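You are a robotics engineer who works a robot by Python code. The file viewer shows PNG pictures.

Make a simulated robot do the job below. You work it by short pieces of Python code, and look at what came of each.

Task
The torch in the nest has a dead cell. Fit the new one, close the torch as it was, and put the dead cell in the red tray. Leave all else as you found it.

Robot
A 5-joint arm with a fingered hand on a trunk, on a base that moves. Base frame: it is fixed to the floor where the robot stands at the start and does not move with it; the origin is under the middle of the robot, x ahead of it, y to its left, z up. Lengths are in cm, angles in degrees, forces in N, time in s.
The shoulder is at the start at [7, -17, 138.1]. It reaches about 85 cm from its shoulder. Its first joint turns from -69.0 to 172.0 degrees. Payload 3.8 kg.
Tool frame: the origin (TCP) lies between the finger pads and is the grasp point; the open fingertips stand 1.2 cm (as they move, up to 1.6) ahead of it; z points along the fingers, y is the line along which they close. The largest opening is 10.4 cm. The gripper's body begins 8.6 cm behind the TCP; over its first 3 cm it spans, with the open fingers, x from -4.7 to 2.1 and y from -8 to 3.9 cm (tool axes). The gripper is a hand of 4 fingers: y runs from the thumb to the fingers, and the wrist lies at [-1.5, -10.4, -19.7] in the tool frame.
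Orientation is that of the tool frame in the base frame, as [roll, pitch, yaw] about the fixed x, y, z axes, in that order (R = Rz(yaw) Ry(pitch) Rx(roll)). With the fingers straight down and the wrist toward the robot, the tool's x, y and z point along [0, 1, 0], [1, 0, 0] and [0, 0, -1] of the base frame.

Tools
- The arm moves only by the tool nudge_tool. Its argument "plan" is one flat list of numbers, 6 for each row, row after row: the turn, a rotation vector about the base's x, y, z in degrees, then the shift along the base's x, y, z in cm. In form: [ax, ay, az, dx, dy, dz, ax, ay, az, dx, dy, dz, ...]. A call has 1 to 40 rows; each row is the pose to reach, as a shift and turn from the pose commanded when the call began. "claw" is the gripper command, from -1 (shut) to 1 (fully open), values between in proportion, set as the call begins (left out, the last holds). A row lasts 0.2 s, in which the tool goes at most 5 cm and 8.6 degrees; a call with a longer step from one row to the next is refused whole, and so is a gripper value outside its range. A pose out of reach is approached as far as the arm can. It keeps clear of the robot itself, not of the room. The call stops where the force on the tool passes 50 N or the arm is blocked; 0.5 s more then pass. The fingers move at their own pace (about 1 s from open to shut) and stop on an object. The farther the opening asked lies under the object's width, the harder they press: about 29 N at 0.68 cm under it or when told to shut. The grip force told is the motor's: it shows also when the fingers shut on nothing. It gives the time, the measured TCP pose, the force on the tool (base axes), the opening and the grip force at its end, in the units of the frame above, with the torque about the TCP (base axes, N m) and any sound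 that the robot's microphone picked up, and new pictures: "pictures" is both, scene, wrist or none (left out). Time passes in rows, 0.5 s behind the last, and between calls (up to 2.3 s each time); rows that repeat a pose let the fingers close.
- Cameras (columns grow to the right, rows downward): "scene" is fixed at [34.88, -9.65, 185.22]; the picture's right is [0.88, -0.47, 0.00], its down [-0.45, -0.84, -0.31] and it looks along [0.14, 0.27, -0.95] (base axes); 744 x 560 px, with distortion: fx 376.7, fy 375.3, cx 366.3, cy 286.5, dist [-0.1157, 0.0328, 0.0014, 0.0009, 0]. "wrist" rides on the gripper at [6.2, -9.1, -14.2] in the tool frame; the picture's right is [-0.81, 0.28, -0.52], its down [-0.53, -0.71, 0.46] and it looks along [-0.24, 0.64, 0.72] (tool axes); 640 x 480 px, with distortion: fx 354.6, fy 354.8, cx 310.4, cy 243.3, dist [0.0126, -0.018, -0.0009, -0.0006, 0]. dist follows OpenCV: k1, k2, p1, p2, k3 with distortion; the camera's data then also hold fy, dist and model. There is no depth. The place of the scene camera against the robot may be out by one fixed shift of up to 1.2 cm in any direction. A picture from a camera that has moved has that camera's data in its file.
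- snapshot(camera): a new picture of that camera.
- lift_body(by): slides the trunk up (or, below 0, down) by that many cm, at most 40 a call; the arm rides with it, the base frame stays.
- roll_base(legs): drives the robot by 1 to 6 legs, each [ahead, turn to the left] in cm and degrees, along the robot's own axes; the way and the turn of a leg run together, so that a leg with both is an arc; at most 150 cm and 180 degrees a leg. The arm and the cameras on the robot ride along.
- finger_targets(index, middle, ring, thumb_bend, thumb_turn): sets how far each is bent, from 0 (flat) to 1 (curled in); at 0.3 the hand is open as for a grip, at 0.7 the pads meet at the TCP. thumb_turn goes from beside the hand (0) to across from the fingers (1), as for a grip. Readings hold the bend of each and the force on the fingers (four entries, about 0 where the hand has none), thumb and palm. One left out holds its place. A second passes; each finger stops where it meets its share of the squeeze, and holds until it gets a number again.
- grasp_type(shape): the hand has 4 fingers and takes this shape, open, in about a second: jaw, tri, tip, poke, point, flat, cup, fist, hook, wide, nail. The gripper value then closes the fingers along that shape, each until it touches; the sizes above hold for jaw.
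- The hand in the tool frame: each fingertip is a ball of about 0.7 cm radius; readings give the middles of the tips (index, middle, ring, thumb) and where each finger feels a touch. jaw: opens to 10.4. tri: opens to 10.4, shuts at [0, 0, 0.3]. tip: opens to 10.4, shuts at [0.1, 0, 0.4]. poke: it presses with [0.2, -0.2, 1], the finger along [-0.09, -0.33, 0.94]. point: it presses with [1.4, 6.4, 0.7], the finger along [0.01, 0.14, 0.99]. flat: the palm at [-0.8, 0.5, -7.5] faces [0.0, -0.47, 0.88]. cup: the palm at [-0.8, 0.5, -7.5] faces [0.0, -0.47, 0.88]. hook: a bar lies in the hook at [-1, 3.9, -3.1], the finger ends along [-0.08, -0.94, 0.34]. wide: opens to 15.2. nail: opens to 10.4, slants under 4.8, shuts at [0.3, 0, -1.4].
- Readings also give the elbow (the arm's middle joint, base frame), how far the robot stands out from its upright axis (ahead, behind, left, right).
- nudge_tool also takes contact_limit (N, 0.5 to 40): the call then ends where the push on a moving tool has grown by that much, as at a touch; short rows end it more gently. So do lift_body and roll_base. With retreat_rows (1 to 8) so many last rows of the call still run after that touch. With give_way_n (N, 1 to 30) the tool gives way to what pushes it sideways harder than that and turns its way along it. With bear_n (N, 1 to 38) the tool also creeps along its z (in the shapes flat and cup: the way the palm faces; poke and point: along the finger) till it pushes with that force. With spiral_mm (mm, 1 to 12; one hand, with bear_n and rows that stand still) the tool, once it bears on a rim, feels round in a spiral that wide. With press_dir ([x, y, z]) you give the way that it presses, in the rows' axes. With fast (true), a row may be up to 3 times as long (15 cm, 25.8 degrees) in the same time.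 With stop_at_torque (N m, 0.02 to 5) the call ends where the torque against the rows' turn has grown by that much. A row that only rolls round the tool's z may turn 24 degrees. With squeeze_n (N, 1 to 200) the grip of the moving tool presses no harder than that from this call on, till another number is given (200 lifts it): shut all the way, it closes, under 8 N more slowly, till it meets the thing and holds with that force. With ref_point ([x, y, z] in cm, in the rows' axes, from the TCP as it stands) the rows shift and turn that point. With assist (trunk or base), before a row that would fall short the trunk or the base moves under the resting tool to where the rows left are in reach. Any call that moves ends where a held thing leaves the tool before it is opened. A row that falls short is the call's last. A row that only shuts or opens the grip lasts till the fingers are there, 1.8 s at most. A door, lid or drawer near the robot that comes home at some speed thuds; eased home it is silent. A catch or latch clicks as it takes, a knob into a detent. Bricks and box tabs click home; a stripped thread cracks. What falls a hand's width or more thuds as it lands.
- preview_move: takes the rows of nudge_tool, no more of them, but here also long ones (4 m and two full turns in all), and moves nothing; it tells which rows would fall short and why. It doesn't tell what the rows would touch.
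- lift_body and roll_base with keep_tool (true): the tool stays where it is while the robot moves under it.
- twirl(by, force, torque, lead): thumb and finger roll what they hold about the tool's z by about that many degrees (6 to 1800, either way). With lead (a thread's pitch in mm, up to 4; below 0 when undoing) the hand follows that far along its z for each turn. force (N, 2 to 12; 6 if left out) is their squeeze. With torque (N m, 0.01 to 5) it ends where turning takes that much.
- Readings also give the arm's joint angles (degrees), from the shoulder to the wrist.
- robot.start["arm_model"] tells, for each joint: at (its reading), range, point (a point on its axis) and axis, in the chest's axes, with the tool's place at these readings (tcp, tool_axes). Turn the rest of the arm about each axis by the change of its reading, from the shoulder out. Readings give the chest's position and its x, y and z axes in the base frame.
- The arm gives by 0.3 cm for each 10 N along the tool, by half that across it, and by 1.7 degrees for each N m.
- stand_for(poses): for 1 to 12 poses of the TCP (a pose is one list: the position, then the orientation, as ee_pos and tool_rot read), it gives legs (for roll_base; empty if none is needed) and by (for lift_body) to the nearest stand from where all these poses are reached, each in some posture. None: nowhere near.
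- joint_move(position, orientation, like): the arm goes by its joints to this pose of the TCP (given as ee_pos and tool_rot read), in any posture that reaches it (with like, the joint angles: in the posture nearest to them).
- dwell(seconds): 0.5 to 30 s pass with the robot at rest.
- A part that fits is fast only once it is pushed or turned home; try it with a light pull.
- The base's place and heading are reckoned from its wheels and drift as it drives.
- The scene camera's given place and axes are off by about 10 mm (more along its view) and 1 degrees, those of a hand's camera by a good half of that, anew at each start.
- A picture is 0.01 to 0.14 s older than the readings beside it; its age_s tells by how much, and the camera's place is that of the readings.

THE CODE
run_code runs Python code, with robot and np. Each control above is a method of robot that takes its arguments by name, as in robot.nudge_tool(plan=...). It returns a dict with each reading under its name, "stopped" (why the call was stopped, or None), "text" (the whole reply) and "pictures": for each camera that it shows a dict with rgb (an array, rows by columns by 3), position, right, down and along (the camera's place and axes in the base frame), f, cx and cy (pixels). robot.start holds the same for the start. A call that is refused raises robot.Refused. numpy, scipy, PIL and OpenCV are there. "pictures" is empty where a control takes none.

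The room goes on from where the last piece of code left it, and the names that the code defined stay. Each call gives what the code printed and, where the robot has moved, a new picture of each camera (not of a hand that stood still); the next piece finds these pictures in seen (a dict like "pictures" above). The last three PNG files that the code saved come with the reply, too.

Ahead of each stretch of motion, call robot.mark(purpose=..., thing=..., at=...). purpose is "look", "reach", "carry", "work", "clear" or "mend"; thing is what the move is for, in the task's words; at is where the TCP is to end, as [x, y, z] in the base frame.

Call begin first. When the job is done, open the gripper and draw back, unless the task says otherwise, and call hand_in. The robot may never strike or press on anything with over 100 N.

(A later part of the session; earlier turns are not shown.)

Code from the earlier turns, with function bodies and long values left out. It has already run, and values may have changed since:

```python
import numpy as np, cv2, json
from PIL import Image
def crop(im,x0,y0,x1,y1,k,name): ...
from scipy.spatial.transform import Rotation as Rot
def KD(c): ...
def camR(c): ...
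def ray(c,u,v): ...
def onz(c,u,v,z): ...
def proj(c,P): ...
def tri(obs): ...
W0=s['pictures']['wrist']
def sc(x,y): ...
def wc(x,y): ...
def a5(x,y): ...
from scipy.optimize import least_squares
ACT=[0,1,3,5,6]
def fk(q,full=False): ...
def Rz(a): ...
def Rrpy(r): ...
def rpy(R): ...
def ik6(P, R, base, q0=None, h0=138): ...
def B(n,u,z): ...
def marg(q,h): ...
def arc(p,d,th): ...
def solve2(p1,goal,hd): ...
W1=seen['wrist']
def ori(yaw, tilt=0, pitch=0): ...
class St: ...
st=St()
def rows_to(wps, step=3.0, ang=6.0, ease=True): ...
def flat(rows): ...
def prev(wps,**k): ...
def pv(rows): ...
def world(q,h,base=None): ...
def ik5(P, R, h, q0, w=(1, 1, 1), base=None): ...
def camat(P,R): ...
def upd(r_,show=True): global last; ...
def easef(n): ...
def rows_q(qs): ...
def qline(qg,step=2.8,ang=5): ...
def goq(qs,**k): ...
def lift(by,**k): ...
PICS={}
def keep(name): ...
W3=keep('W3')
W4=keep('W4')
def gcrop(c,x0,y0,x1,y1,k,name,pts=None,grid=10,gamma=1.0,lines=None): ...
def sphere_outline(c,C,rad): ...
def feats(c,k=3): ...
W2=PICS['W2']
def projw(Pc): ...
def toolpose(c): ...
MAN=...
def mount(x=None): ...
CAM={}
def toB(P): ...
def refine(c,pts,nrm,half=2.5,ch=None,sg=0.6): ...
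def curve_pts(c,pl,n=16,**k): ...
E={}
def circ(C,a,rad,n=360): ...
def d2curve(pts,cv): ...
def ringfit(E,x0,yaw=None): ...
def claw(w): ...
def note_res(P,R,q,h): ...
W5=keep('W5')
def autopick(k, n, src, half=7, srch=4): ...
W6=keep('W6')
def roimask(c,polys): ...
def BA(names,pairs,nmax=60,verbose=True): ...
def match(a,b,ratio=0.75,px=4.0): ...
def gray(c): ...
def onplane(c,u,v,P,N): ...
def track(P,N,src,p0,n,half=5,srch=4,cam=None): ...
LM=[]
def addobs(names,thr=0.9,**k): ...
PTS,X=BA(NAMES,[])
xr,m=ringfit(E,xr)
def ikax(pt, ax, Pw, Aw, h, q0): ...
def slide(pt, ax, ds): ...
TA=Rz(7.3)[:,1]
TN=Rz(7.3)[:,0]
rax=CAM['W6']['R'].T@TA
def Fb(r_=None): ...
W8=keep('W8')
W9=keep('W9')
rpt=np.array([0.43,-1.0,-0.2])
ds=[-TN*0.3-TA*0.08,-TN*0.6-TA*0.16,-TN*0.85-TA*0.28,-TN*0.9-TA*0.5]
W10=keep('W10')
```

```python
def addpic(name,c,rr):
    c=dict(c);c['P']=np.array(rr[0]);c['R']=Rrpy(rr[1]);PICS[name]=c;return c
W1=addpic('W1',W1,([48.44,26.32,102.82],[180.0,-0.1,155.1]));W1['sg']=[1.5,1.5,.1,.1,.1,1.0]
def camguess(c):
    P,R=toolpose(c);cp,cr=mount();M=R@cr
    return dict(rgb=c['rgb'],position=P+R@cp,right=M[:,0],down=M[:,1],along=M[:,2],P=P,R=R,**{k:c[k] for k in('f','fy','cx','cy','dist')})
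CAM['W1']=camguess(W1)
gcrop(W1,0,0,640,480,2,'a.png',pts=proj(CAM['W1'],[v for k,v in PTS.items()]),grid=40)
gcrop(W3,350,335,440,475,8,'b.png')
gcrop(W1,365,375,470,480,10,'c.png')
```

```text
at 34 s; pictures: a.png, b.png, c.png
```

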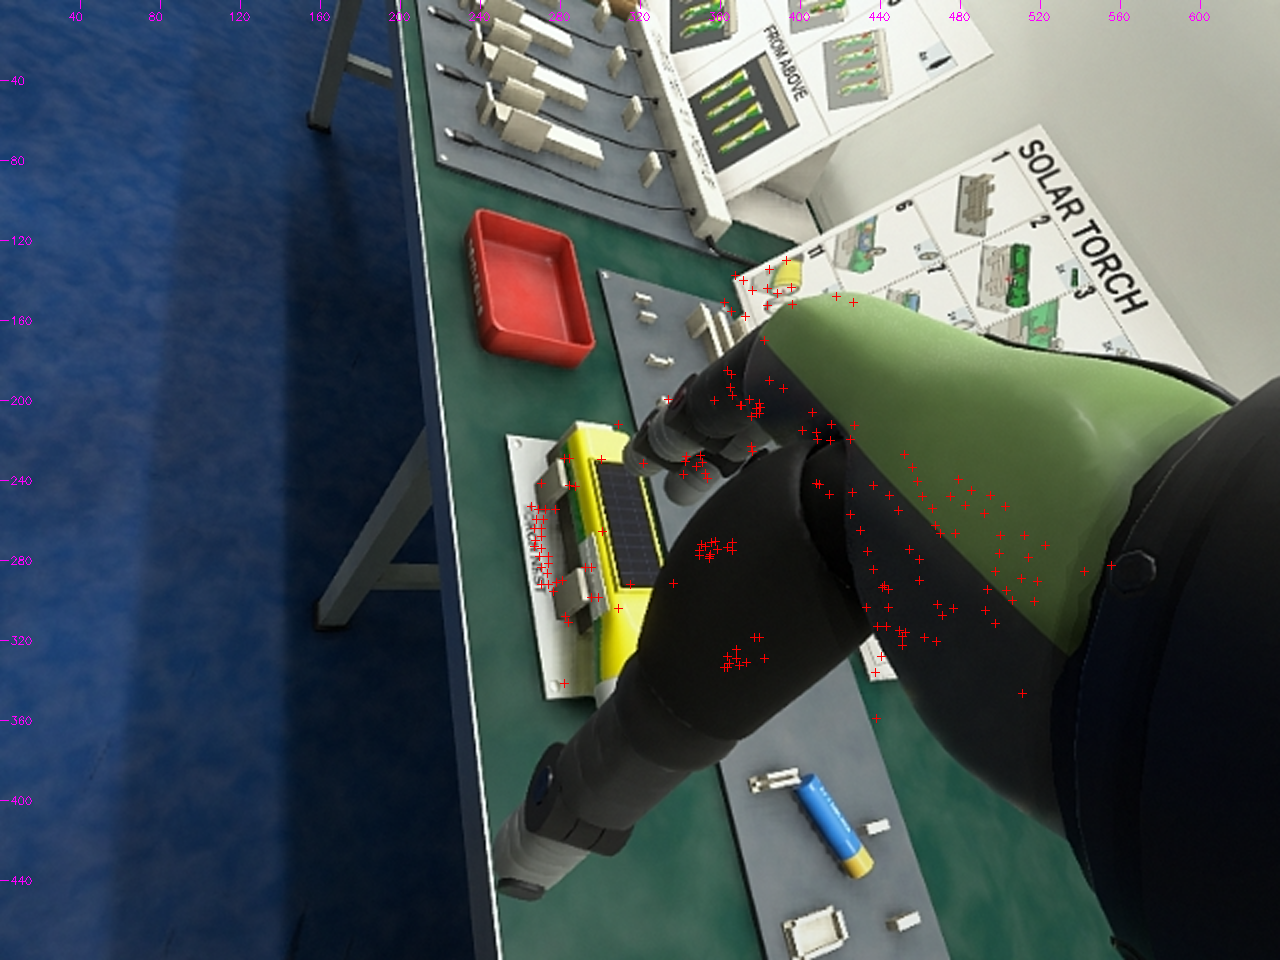

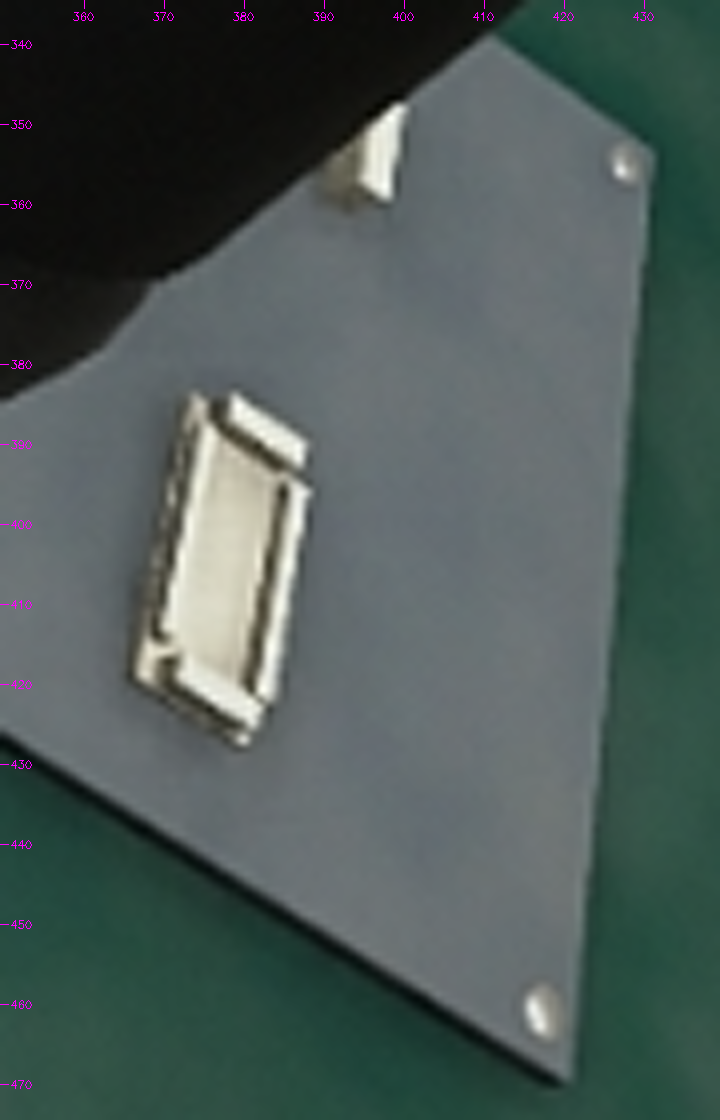

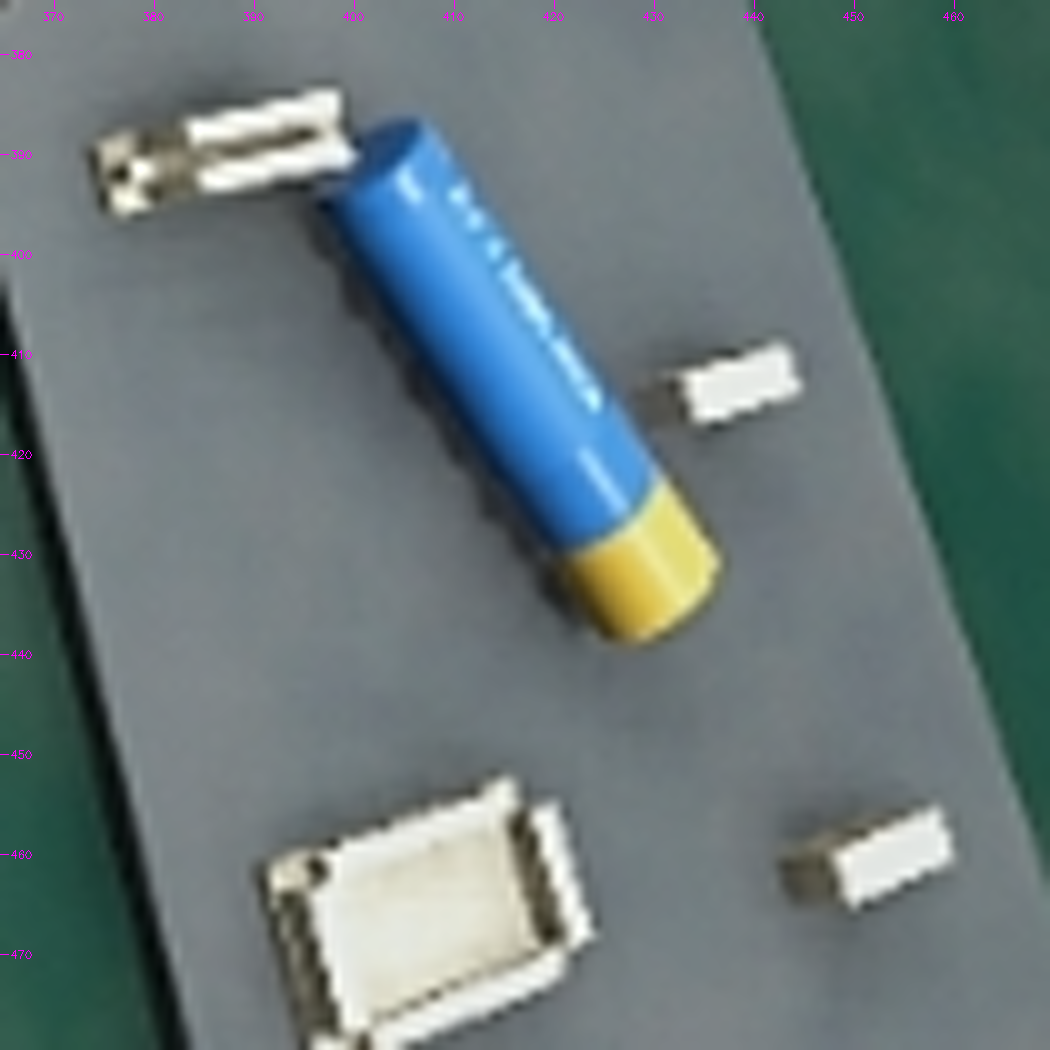

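```python
def register(n,srch=4,thr=0.88,half=5,verbose=True):
    # place one picture against the fixed landmarks
    c=PICS[n];P0,R0_=toolpose(c);cp,cr=mount();sg=np.array(c.get('sg',[.08,.08,.08,.08,.08,.08]));x=np.zeros(6)
    def cam(x):
        P=P0+x[:3];R=Rot.from_rotvec(x[3:],degrees=True).as_matrix()@R0_;M=R@cr
        return dict(rgb=c['rgb'],position=P+R@cp,right=M[:,0],down=M[:,1],along=M[:,2],P=P,R=R,**{k:c[k] for k in('f','fy','cx','cy','dist')})
    for sr in (srch,2):
        CAM[n]=cam(x);A=[];U=[]
        for i,l in enumerate(LM):
            k='L%d'%i
            if k not in PTS or len(MAN[k])<2: continue
            srcs=[m_ for m_ in MAN[k] if m_ in CAM and m_!=n]
            src=min(srcs,key=lambda m_:np.linalg.norm(CAM[m_]['position']-CAM[n]['position']))
            p,mv=track(PTS[k],l['N'],src,MAN[k][src],n,half=half,srch=sr)
            if mv>thr: A.append(PTS[k]);U.append(p);MAN[k][n]=tuple(p)
            else: MAN[k].pop(n,None)
        if len(A)<3: print(n,'no landmarks');CAM[n]=cam(x);return CAM[n]
        A=np.array(A);U=np.array(U)
        f=lambda x:np.r_[((proj(cam(x),A)-U)/0.3).ravel(),x/sg]
        x=least_squares(f,x,loss='soft_l1',f_scale=2).x
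    CAM[n]=cam(x);e=np.linalg.norm(proj(CAM[n],A)-U,axis=1)
    if verbose: print(n,len(A),'med %.2f'%np.median(e),'d',x,'TCP',toB(CAM[n]['P']),rpy(CAM[n]['R']))
    return CAM[n]
register('W1',srch=8,thr=0.8)
for n in('W7','W8','W9','W10'): register(n)
MAN['p2c']['W1']=(294.2,299.8);MAN['p2d']['W1']=(290.8,300.3);MAN['p1a']['W1']=(278.3,229.5);MAN['p1d']['W1']=(280.7,243.6)
MAN['scrBR']={'W3':(427.4,354.7)};MAN['scrFR']={'W3':(417.2,460.8)}
gcrop(W1,245,205,345,360,7,'a.png',pts=proj(CAM['W1'],[v for k,v in PTS.items()]))
A=gcrop(W4,295,225,345,285,9,None);Bq=gcrop(W4,385,310,435,370,9,None);C=gcrop(W5,425,340,475,400,9,None)
Image.fromarray(np.hstack([A,Bq,C])).save('b.png')
```

```text
W1 22 med 0.16 d [ 0.7   0.12 -0.08  0.02 -0.06  0.55] TCP [-10.23  -9.42 102.72] [179.95   0.02 155.68]
W7 71 med 0.11 d [-0.   -0.04 -0.   -0.06 -0.05  0.01] TCP [ 3.79 -8.8  84.28] [179.99  -0.15  96.61]
W8 78 med 0.09 d [-0.02 -0.06  0.07  0.07 -0.03  0.08] TCP [ 4.41 -8.16 84.24] [177.87  -0.22  97.12]
W9 74 med 0.11 d [ 0.04 -0.03  0.01 -0.01  0.03  0.01] TCP [ 4.65 -8.53 84.18] [176.64  -0.28  97.34]
W10 66 med 0.13 d [ 0.03 -0.07 -0.04  0.01 -0.03  0.  ] TCP [ 4.23 -9.19 84.22] [178.63  -0.01  97.  ]
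at 34 s; pictures: a.png, b.png
```

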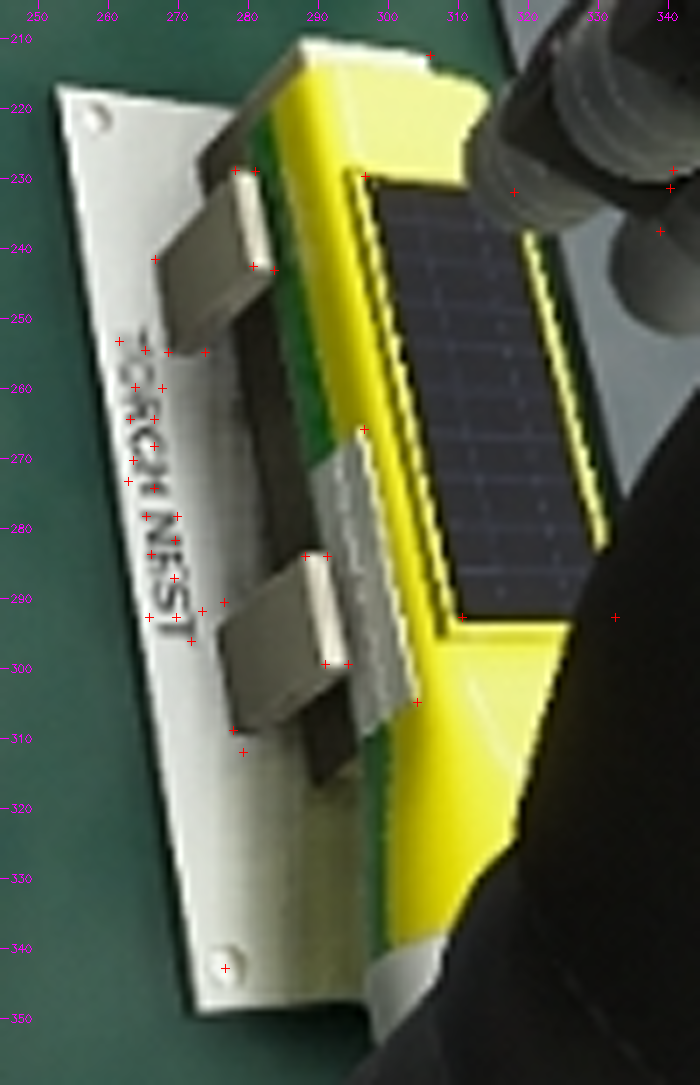

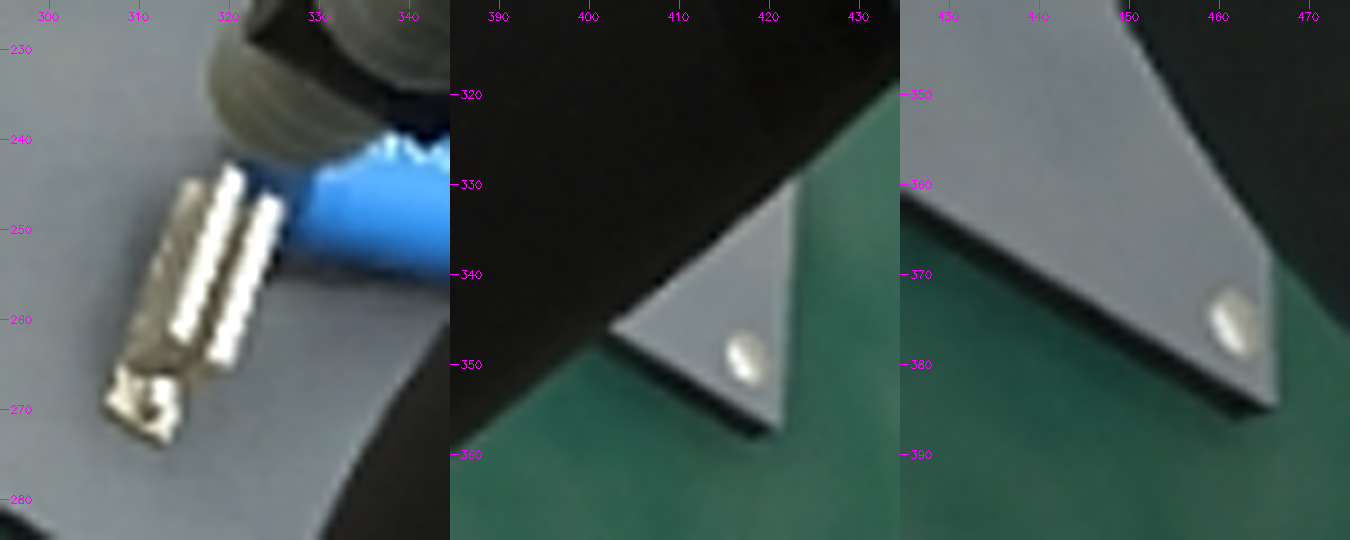

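```python
MAN['brdFR']={'W3':(421,469.6),'W4':(421.6,357.2),'W5':(466.6,384.6)}
MAN['scrFR']={'W3':(417.2,460.8),'W4':(417.3,349.1),'W5':(461.5,375.3)}
MAN.update({'f2An':{'W1':(383.5,387.7),'W4':(314.2,261.8)},'f2Af':{'W1':(398.6,384.8),'W4':(320.4,243.3)},'f2Bn':{'W1':(384.6,392.6),'W4':(318.6,264.7)},'f2Bf':{'W1':(399.9,389.8),'W4':(324.7,246.5)},
'chockF':{'W3':(382.9,388.2),'W1':(420.8,462)},'chockN':{'W3':(377,420.7),'W1':(398.6,469.3)},'lipA':{'W3':(373,401.3),'W1':(406.8,457.5)},'lipB':{'W3':(385.3,408.5),'W1':(411.5,474.8)},
'f1cor':{'W3':(366.5,418.5),'W1':(391.3,461.3)},'f4cor':{'W3':(398.2,359.5),'W1':(449.7,465.3)},
'brdFL':{'W1':(299.5,134.8),'W2':(163.5,273)}})
NAMES=['W1','W2','W3','W4','W5','W6','W7','W8','W9','W10']
PTS,X=BA(NAMES,[]);xr,m=ringfit(E,xr)
for k,v in PTS.items():
    if k[0]!='L': print(k,toB(v),max(np.linalg.norm(proj(CAM[n],v)[0]-p) for n,p in MAN[k].items()).round(1))
print('ring in tool',CAM['W6']['R'].T@(B(*xr[:3])-CAM['W6']['P']))
def box(c,sz,yaw=7.3):
    R=Rz(yaw);s_=np.array(sz)/2;V=lambda a,b,d:np.array(c)+R@(s_*[a,b,d])
    return [np.array([V(-1,-1,d),V(1,-1,d),V(1,1,d),V(-1,1,d),V(-1,-1,d)]) for d in(-1,1)]+[np.array([V(a,b,-1),V(a,b,1)]) for a in(-1,1) for b in(-1,1)]
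```

```text
mount [-0.15 -0.64 -0.83  0.5  -0.01  0.29] sd [0.09 0.1  0.11 0.12 0.14 0.15] median px 0.06 outliers 20 of 886 aux [ 0.17 -1.01  0.21  0.04 -0.41  0.71 -0.1   1.03  0.94  0.38 -1.09  1.11
 -0.03  0.65]
W1 [ 0.68  0.12 -0.02  0.01 -0.02  0.51] 36
W2 [ 0.02 -0.01 -0.01  0.04  0.01 -0.03] 33
W3 [ 0.01  0.07 -0.01  0.02 -0.01  0.  ] 144
W4 [-0.03 -0.01  0.03 -0.01  0.03 -0.07] 169
W5 [-0.03  0.04 -0.02 -0.    0.04  0.03] 125
W6 [ 0.02  0.01 -0.   -0.04 -0.04  0.03] 78
W7 [-0.01 -0.01 -0.   -0.05 -0.03  0.  ] 68
W8 [-0.03 -0.03  0.06  0.07 -0.03  0.06] 76
W9 [ 0.03 -0.01  0.   -0.02  0.04 -0.01] 72
W10 [ 0.02 -0.04 -0.04  0.01 -0.01 -0.01] 65
[ 3.26 -7.7  84.52  2.82  1.35  7.42] rms 0.3371748584279051
pTF [ 4.78  6.1  86.33] 0.4
pTN [ 1.62  6.07 86.3 ] 0.1
pHN [ 1.54 -2.28 86.64] 0.1
pHF [ 4.71 -2.19 86.5 ] 0.1
p1a [ 0.42  7.35 84.03] 0.6
p1b [ 0.82  7.36 84.05] 0.0
p1c [ 0.85  5.32 84.05] 0.5
p1d [ 0.43  5.36 84.04] 0.9
p1e [ 0.45  5.4  80.51] 0.1
p1f [ 0.42  7.34 80.61] 0.0
p2a [ 0.5  -0.16 83.98] 0.6
p2b [ 0.92 -0.15 83.98] 0.9
p2c [ 0.91 -2.12 84.01] 0.8
p2d [ 0.54 -2.11 83.86] 0.8
p2e [ 0.48 -2.08 80.67] 0.5
back [ 4.53  9.81 85.09] 0.2
sl1 [ 1.17  1.56 85.46] 0.0
sl2 [ 1.21 -3.25 85.4 ] 0.1
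scrFR [ 11.4  -28.95  80.6 ] 0.1
brdFR [ 10.82 -29.74  80.51] 0.2
f2An [ 13.02 -13.03  81.86] 0.1
f2Af [ 15.82 -13.02  81.75] 0.2
f2Bn [ 13.02 -13.6   81.84] 0.0
f2Bf [ 15.8  -13.63  81.73] 0.3
chockF [ 16.35 -21.92  81.32] 0.0
chockN [ 12.36 -21.78  81.55] 0.1
lipA [ 14.26 -20.98  81.3 ] 0.4
lipB [ 14.31 -22.79  81.31] 0.0
f1cor [ 12.31 -20.95  80.72] 0.2
f4cor [ 21.06 -23.32  81.43] 0.1
brdFL [10.35 30.17 80.23] 1.2
ring in tool [ 0.34 -0.56 -0.19]
at 34 s; pictures: none, as the robot has not moved
```

```python
TA=Rz(7.45)[:,1];TN=Rz(7.45)[:,0]
CRAD=B(14.33,-21.87,83.57);print(CRAD)
rpt=np.array([0.35,-0.62,-0.2])
robot.mark(purpose="carry",thing="ring to its cradle on the parts board",at=[float(v) for v in (CRAD+[0.6,-0.3,-0.2]).round(1)])
goq(slide(rpt,rax,[-TA*d for d in(0.25,0.6,1.1,1.8,2.5)]));print(last['fingertips'],last['finger forces'],Fb(),toB(st.P))
W11=keep('W11');register('W11')
gcrop(W11,170,190,370,420,5,'a.png',gamma=0.7)
```

```text
[75.09 17.04 83.57]
t 35.3 pos [63.89, 26.06, 84.32] rot [178.5, 0.0, 97.0] F [-0.2, -0.2, -1.0] T [0.0, -0.01, 0.01] w 4.04 gf 29.0 h 133.66 q [-50.1  75.5  79.9  -1.6  89.9] stop None
    touch: [[-0.02, 2.22, 0.37], -, -, [0.12, -3.35, 0.09]] | joints allow a turn about the tool's z of: [0.0, 0.0]
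[[0.01, 2.49, 0.38], [-0.85, -0.22, -5.85], [-2.57, -0.34, -6.52], [0.11, -3.68, 0.32]] [27.9, 0.1, 0.1, 0.0, 28.1, 0.0] [-0.2 -0.2 -1. ] [  4.31 -11.55  84.32]
W11 50 med 0.15 d [-0.06 -0.05 -0.06  0.04  0.02  0.  ] TCP [  4.25 -11.6   84.19] [178.57  -0.06  97.  ]
at 35 s; pictures: scene, wrist, a.png
```

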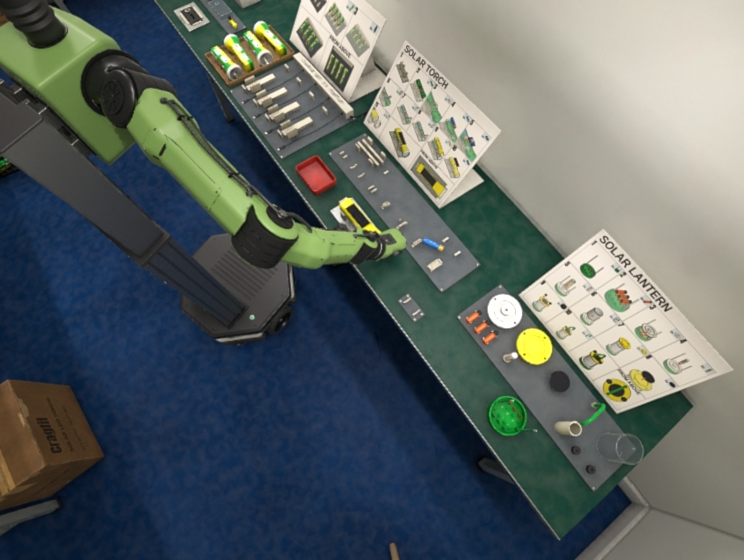

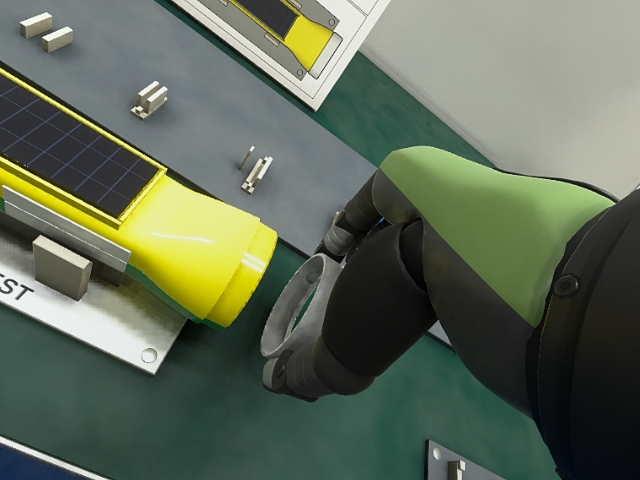

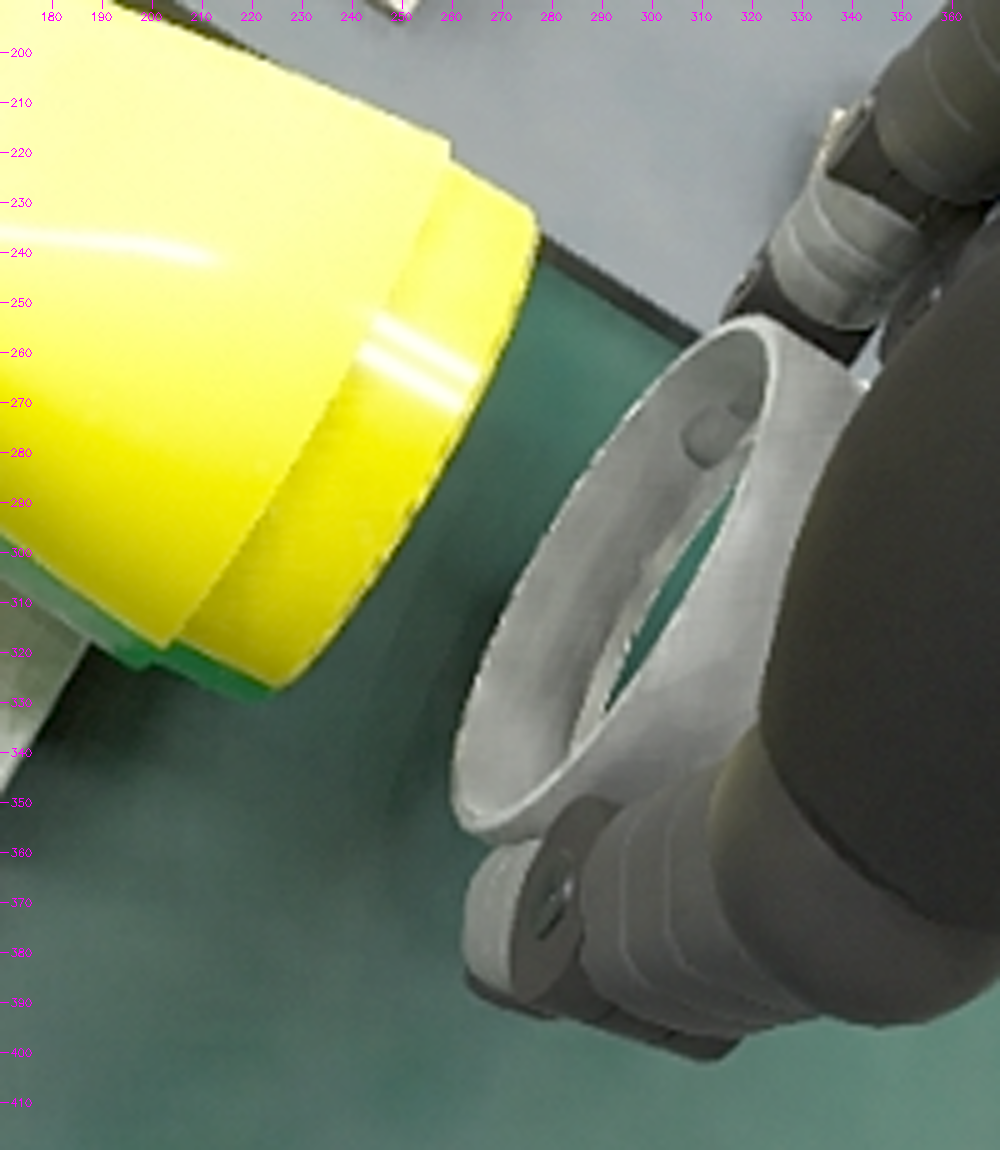

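```python
def toolcam(rgb=None):
    cp,cr=mount();return dict(rgb=rgb,position=cp,right=cr[:,0],down=cr[:,1],along=cr[:,2],**{k:W0[k] for k in('f','fy','cx','cy','dist')})
def circ(C,a,rad,n=360):
    e1=np.cross(a,[0,0,1.]);e1/=np.linalg.norm(e1);e2=np.cross(e1,a);t=np.linspace(0,2*np.pi,n)
    return C+rad*(np.outer(np.cos(t),e1)+np.outer(np.sin(t),e2))
RR,RW=2.82,1.35
def ringhand(c,outer,inner,x0=(0.35,-0.6,-0.2,0,0,2.63),name='a.png',rin=None):
    tc=toolcam();eo=curve_pts(c,outer,n=24,half=2);ei=curve_pts(c,inner,n=16,half=1.3) if inner is not None else np.zeros((0,2))
    def model(x):
        a=np.array([1,x[3],x[4]]);a/=np.linalg.norm(a);C=np.array(x[:3])
        return a,[circ(C+a*RW/2,a,RR),circ(C+a*RW/2,a,x[5]),circ(C-a*RW/2,a,RR)]
    def f(x):
        a,m=model(x);return np.r_[d2curve(eo,proj(tc,m[0])),d2curve(ei,proj(tc,m[1])) if len(ei) else [],(x[5]-(rin or 2.63))*(20 if rin else 1)]
    o=least_squares(f,x0,loss='soft_l1',f_scale=0.4);a,m=model(o.x)
    print('ring in hand',o.x[:3],'axis yaw,pitch',np.degrees(o.x[3:5]),'rin',o.x[5].round(3),'rms',np.sqrt(np.mean(o.fun**2)).round(2))
    gcrop(c,240,235,360,375,7,name,pts=np.vstack([eo,ei]),lines=[proj(tc,v) for v in m],gamma=0.8)
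    return o.x[:3],a
OUT=[(321,252.5),(314,253.8),(305,260.5),(294,273),(283,289),(272,308),(264,326),(260.3,341),(260.3,350),(263.5,355.5)]
INN=[(322.8,260),(322.8,270),(319.5,283),(313,299),(304,315),(293,331),(282,343.5),(272,352)]
rpt,rax=ringhand(W11,OUT,INN)
c=CAM['W11'];print('ring world',toB(c['P']+c['R']@rpt),'axis',c['R']@rax,TA)
for h in(133.7,128,124,120,116):
    q,e=ikax(rpt,rax,CRAD,TA,h,st.q);print(h,q[ACT],round(e,2),rpy(world(q,h)[1]))
```

```text
ring in hand [ 0.43 -0.54 -0.4 ] axis yaw,pitch [0.07 0.94] rin 2.843 rms 0.38
ring world [  3.7  -11.17  84.58] axis [-0.12  0.99 -0.02] [-0.13  0.99  0.  ]
133.7 [-1.94 51.61 22.54 39.06 53.84] 2.95 [145.97   1.99  92.96]
128 [-4.44 56.26 24.31 43.99 59.75] 0.71 [143.05  -0.1   96.81]
124 [-20.14  66.9   42.66  30.57  74.57] 0.0 [152.85  -0.81  97.95]
120 [-37.06  81.55  51.92  24.56  93.11] 0.0 [164.84  -0.89  97.77]
116 [-60.87 101.75  44.15  36.99 117.82] 0.0 [-175.02   -0.95   97.44]
at 35 s; pictures: a.png
```

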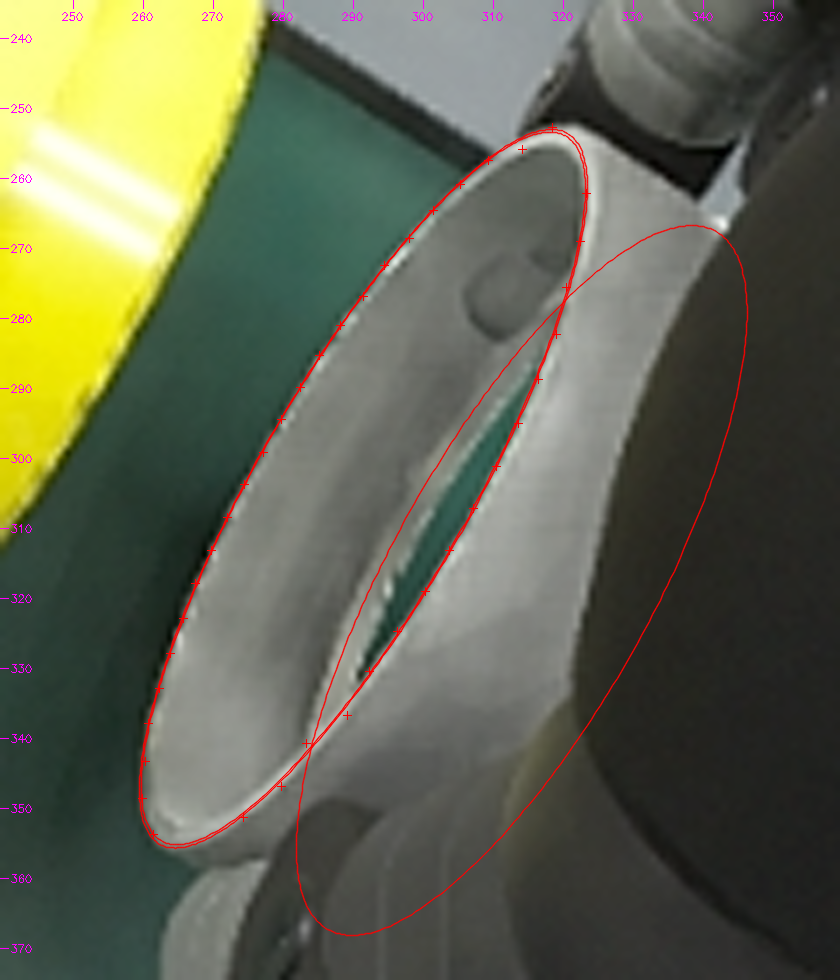

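```python
RR=2.86
rpt,rax=ringhand(W11,OUT,INN,rin=2.72)
hc=119.0
qc,e=ikax(rpt,rax,CRAD,TA,hc,st.q);print(qc,e,rpy(world(qc,hc)[1]))
qs=qline(qc)
for q in qs:
    p,R=world(q,st.h);print(toB(p+R@rpt),end=' ')
print(pv(rows_q(qs)))
goq(qs,claw=-1,squeeze_n=10);print(last['fingertips'],last['finger forces'])
lift(CRAD[2]+1.6-(st.P+st.R@rpt)[2])
W12=keep('W12');register('W12')
rpt,rax=ringhand(W12,OUT,INN,rin=2.72)
c=CAM['W12'];print('ring world',toB(c['P']+c['R']@rpt),'axis',c['R']@rax,TA)
CR_L=box(B(14.3,-20.98,81.02),(3.2,.3,.55),7.45)+box(B(14.3,-22.79,81.02),(3.2,.3,.55),7.45)
gcrop(W12,220,220,380,420,5,'b.png',gamma=0.7);gcrop(W12,220,220,380,420,5,'c.png',gamma=0.7,lines=[proj(c,v) for v in CR_L])
```

```text
ring in hand [ 0.39 -0.5  -0.38] axis yaw,pitch [0.04 0.57] rin 2.738 rms 0.45
[-43.73  87.34   0.    52.56   0.    24.8  100.11] 2.080209271578294e-06 [169.99  -0.56  97.59]
[  4.65 -12.04  85.29] [  6.05 -13.46  86.51] [  7.73 -15.16  88.2 ] [  9.5  -16.95  90.29] [ 11.17 -18.64  92.6 ] [ 12.6  -20.1   94.91] [ 13.68 -21.2   96.9 ] [ 14.33 -21.87  98.23] every row is in reach
t 37.3 pos [75.66, 16.42, 97.99] rot [169.7, -0.7, 97.6] F [1.0, 0.7, 0.2] T [0.01, 0.01, -0.01] w 2.88 gf 4.5 h 133.8 q [-43.3  86.8  52.4  24.9  99.7] stop None
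    touch: [[0.51, 2.48, -4.27], -, -, [0.18, -3.06, -3.62]] | joints allow a turn about the tool's z of: [0.0, 0.0]
[[0.1, 1.38, 0.29], [-0.92, -0.34, -5.72], [-2.48, -0.47, -6.38], [-0.03, -2.78, 0.26]] [8.5, 0.0, 0.1, 0.1, 7.3, 0.0]
t 39.4 pos [75.41, 16.5, 85.0] rot [169.7, -0.6, 97.4] F [0.4, 0.0, 0.1] T [0.03, 0.01, -0.02] w 2.88 gf 4.4 h 120.84 q [-43.3  86.7  52.4  24.8  99.6] stop None
    touch: [[0.53, 2.52, -4.29], -, -, [0.19, -3.18, -3.58]]
W12 11 med 0.49 d [ 0.    0.01 -0.04  0.05  0.04  0.01] TCP [ 14.74 -22.48  84.86] [169.73  -0.61  97.45]
ring in hand [ 0.34 -0.4  -0.17] axis yaw,pitch [-0.49 -0.68] rin 2.731 rms 1.08
ring world [ 14.31 -22.15  84.96] axis [-0.14  0.99  0.02] [-0.13  0.99  0.  ]
at 39 s; pictures: scene, wrist, a.png, b.png, c.png
```

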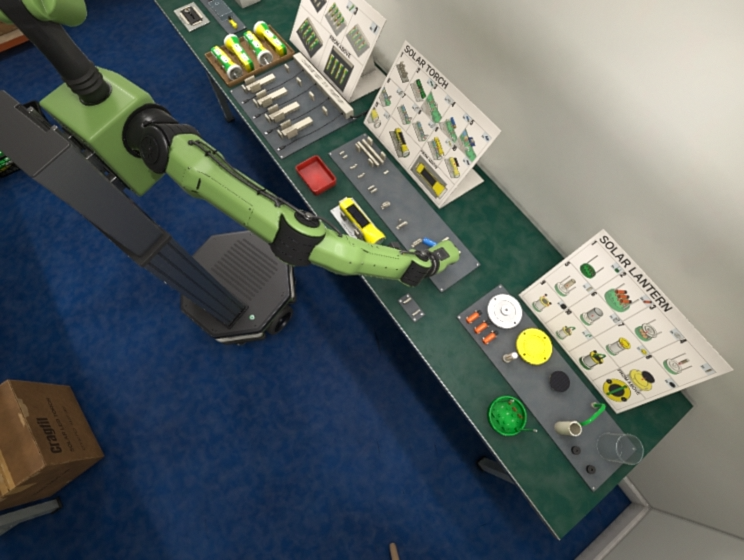

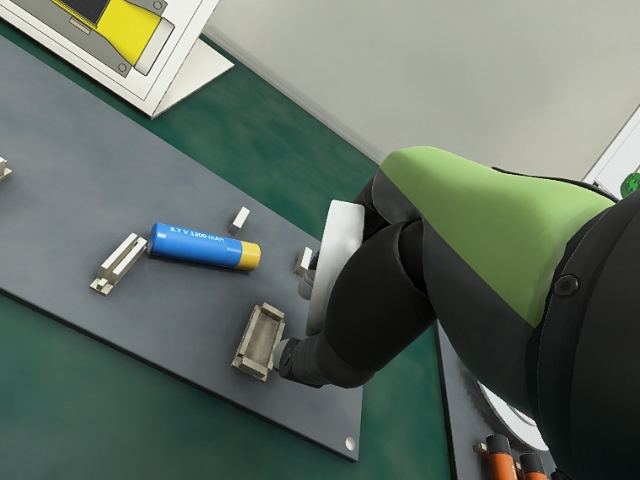

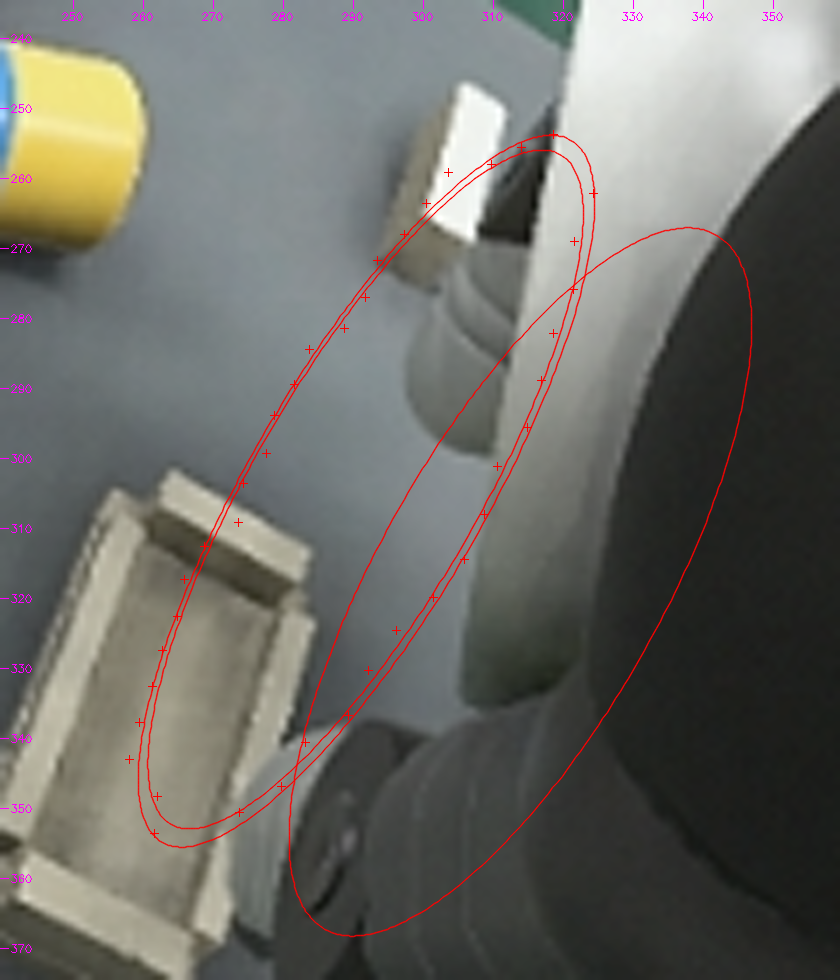

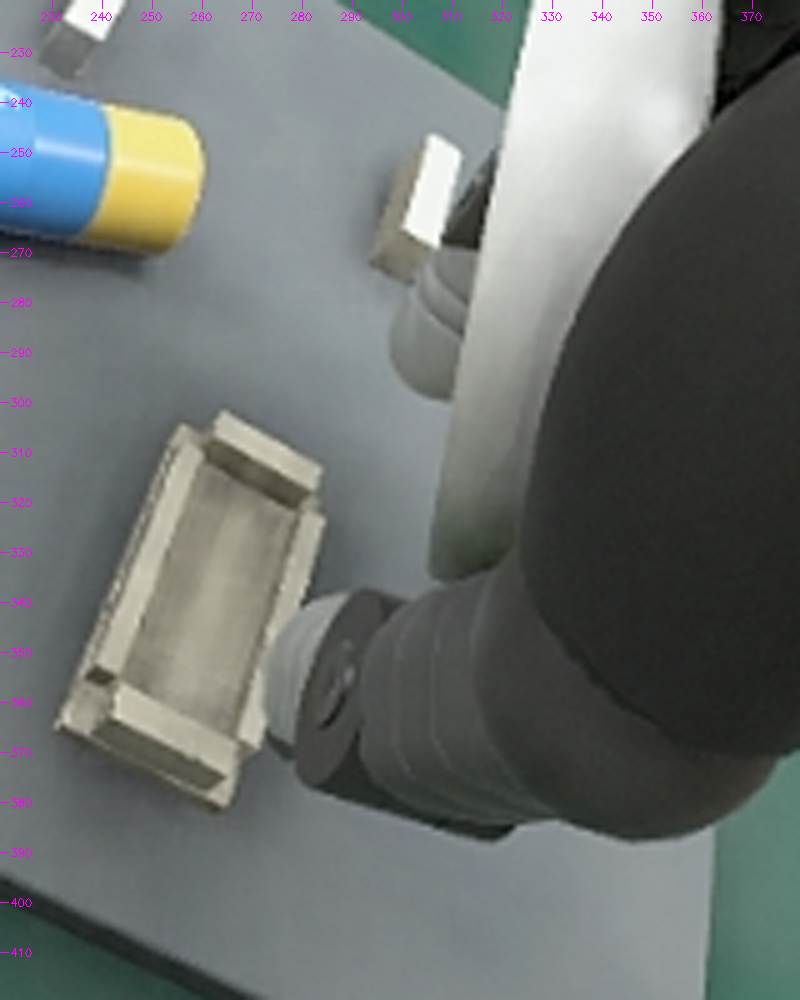

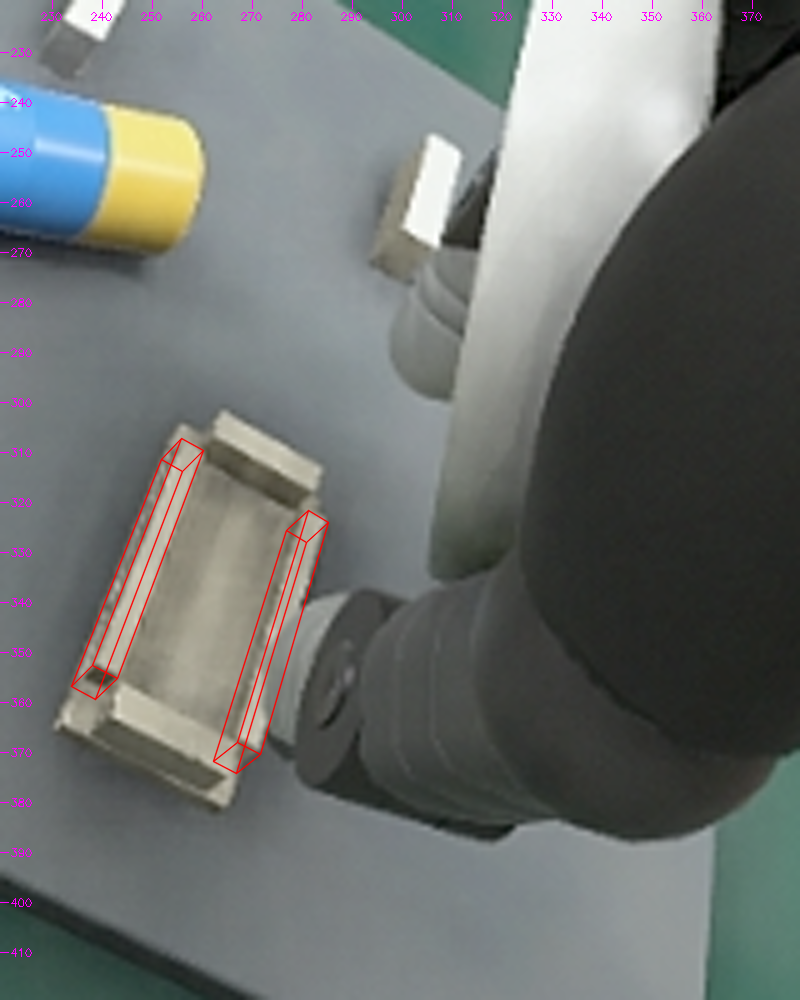

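```python
gcrop(W12,285,185,385,350,6,'a.png',gamma=0.6)
A=gcrop(W2,235,215,330,315,7,None);Bq=gcrop(W3,10,75,150,185,6,None)
Image.fromarray(A).save('b.png');Image.fromarray(Bq).save('c.png')
print(last['text'])
```

```text
t: 39.4
ee_pos: [75.41, 16.5, 85.0]
tool_rot: [169.7, -0.6, 97.4]
wrist_force: [0.4, 0.0, 0.1]
torque: [0.03, 0.01, -0.02]
grip_width: 2.88
grip_force: 4.4
shape: tip
bend: [0.65, 0.99, 1.0, 0.56, 1.0]
finger forces: [8.1, 0.1, 0.0, 0.0, 6.7, 0.0]
fingertips: [[0.1, 1.38, 0.29], [-0.89, -0.29, -5.64], [-2.48, -0.47, -6.38], [-0.02, -2.68, 0.3]]
touch: [[0.53, 2.52, -4.29], -, -, [0.19, -3.18, -3.58]]
joint angles: [-43.3, 86.7, 0.0, 52.4, 0.0, 24.8, 99.6]
elbow: [40.84, 24.65, 117.56]
trunk travel left (down, up): [-66.0, 28.0]
robot x, y, heading: [11.77, 67.13, 25.6]
stands out: [39.5, 27.2, 30.9, 78.0]
chest position: [11.77, 66.9, 120.84]
chest axes: [[0.9025, 0.4307, 0.0002], [-0.4307, 0.9025, 0.0], [-0.0002, -0.0001, 1.0]]
at 39 s; pictures: a.png, b.png, c.png
```

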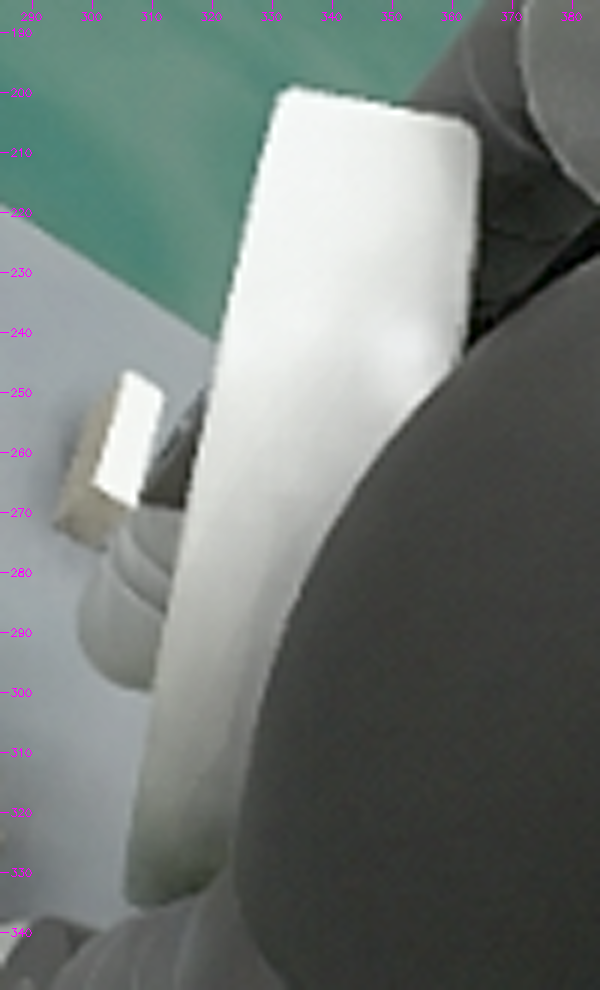

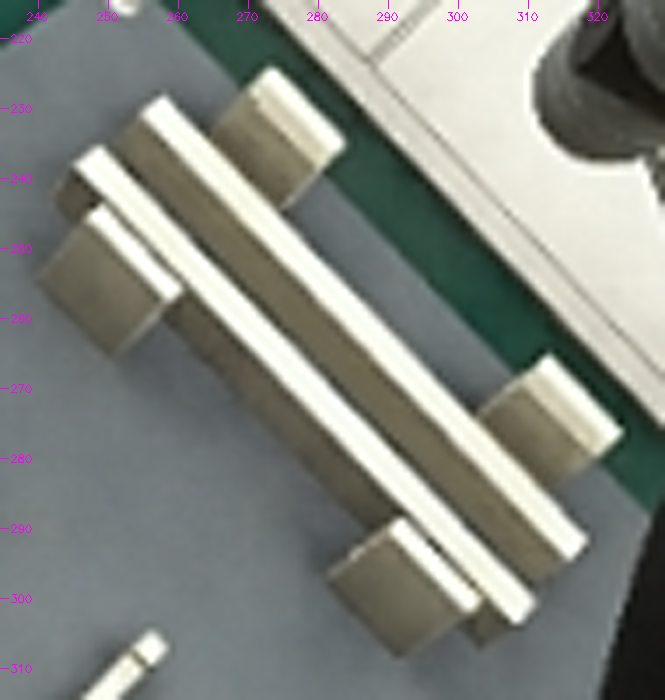

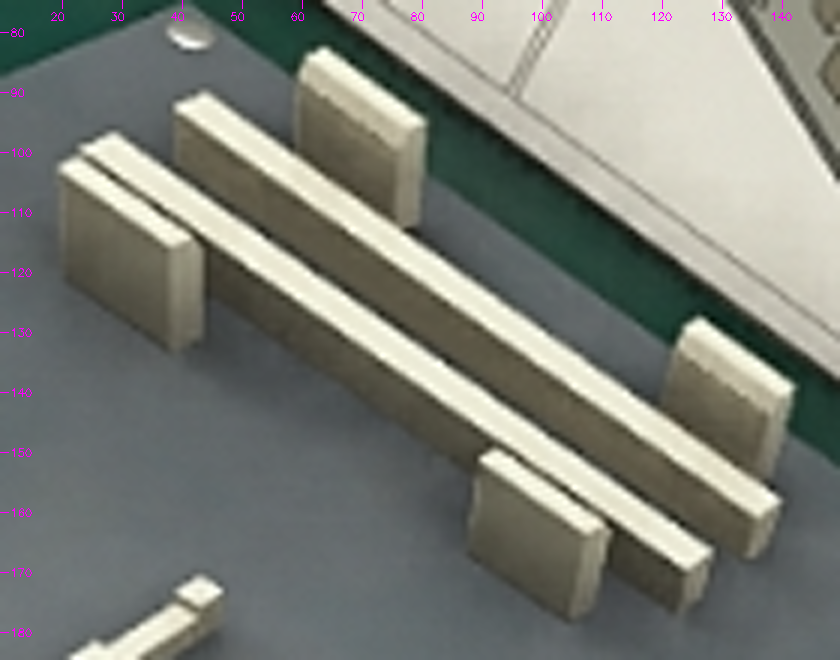

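```python
from scipy.spatial import ConvexHull
def cylhull(c,C,a,R,W):
    p=proj(c,np.vstack([circ(C+a*W/2,a,R,120),circ(C-a*W/2,a,R,120)]));h=ConvexHull(p);v=p[h.vertices];return np.vstack([v,v[:1]])
def cylfit(c,cam,segs,C0,a0,R,W,name='a.png',roi=None,k=6,freeRW=False,half=2):
    e=np.vstack([curve_pts(c,sg,n=n,half=half) for sg,n in segs]);a0=np.array(a0,float)/np.linalg.norm(a0)
    e1=np.cross(a0,[0,0,1.]);e1/=np.linalg.norm(e1);e2=np.cross(a0,e1)
    def md(x):
        a=a0+x[3]*e1+x[4]*e2;return x[:3],a/np.linalg.norm(a)
    f=lambda x:d2curve(e,cylhull(cam,*md(x),R,W))
    o=least_squares(f,np.r_[C0,0,0],loss='soft_l1',f_scale=0.4);C,a=md(o.x)
    print('C',C,'a',a,'rms',np.sqrt(np.mean(o.fun**2)).round(2))
    if roi: gcrop(c,*roi,k,name,pts=e,lines=[proj(cam,circ(C+a*W/2,a,R)),proj(cam,circ(C-a*W/2,a,R))],gamma=0.7)
    return C,a
segs=[([(330.3,203),(324,228),(318,257),(312,290),(307,320),(305.5,331)],20),([(334,199),(347,201.2),(360,204)],5),([(364.2,209),(364,222),(362.5,238)],6),([(308,335.7),(316,334),(322,332)],4)]
rC,rA=cylfit(W12,toolcam(),segs,[0.4,-0.33,-3.9],[0.89,-0.06,0.45],RR,RW,roi=(285,185,385,350))
print('pitch',np.degrees(np.arctan2(rA[2],rA[0])),'yaw',np.degrees(np.arcsin(rA[1])))
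for k,a,b in [('railN rear out',(245,238.7),(22.7,99.3)),('railN rear in',(248.8,235),(28.7,96.3)),('railF rear in',(254.5,231.3),(38.7,92.3)),('railF rear out',(258,227.8),(44,89.7)),
 ('railN front out',(308.5,304),(124.3,169.5)),('railN front in',(311.3,300.8),(128.6,166.2)),('railF front in',(316,294.7),(135.7,161)),('railF front out',(318.7,291.5),(140,157.8)),('railN front foot',(303,307),(123.3,176.7)),
 ('postN1 front out',(258.3,258.2),(38,116)),('postN2 rear out',(289.8,289.8),(89.7,151.3)),('postN2 front out',(302,301.8),(107.8,163.8)),('postN2 foot',(291.5,308.5),(105,178.3)),('postF1 front out',(284,235),(81,95)),('postF2 rear out',(313,265),(126,127.3))]:
    P,e=tri([(CAM['W2'],*a),(CAM['W3'],*b)]);print(k,toB(P),e)
```

```text
C [ 1.06 -0.4  -4.21] a [ 0.88 -0.09  0.46] rms 1.19
pitch 27.66644910175798 yaw -5.060104642029475
railN rear out [20.35 27.5  81.83] [0.04, 0.04]
railN rear in [21.17 27.58 81.79] [0.0, 0.0]
railF rear in [22.28 27.51 81.82] [0.04, 0.04]
railF rear out [23.08 27.6  81.77] [0.0, 0.0]
railN front out [20.5  16.04 81.85] [0.01, 0.01]
railN front in [21.15 16.03 81.88] [0.02, 0.02]
railF front in [22.41 16.06 81.81] [0.02, 0.02]
railF front out [23.12 16.06 81.81] [0.0, 0.0]
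railN front foot [20.69 16.07 80.36] [0.05, 0.05]
postN1 front out [18.92 24.49 82.97] [0.03, 0.03]
postN2 rear out [19.18 19.09 82.81] [0.01, 0.01]
postN2 front out [19.13 17.02 82.95] [0.04, 0.04]
postN2 foot [19.18 17.08 80.39] [0.02, 0.02]
postF1 front out [24.57 24.6  82.87] [0.01, 0.01]
postF2 rear out [24.55 19.1  82.97] [0.01, 0.01]
at 39 s; pictures: a.png
```

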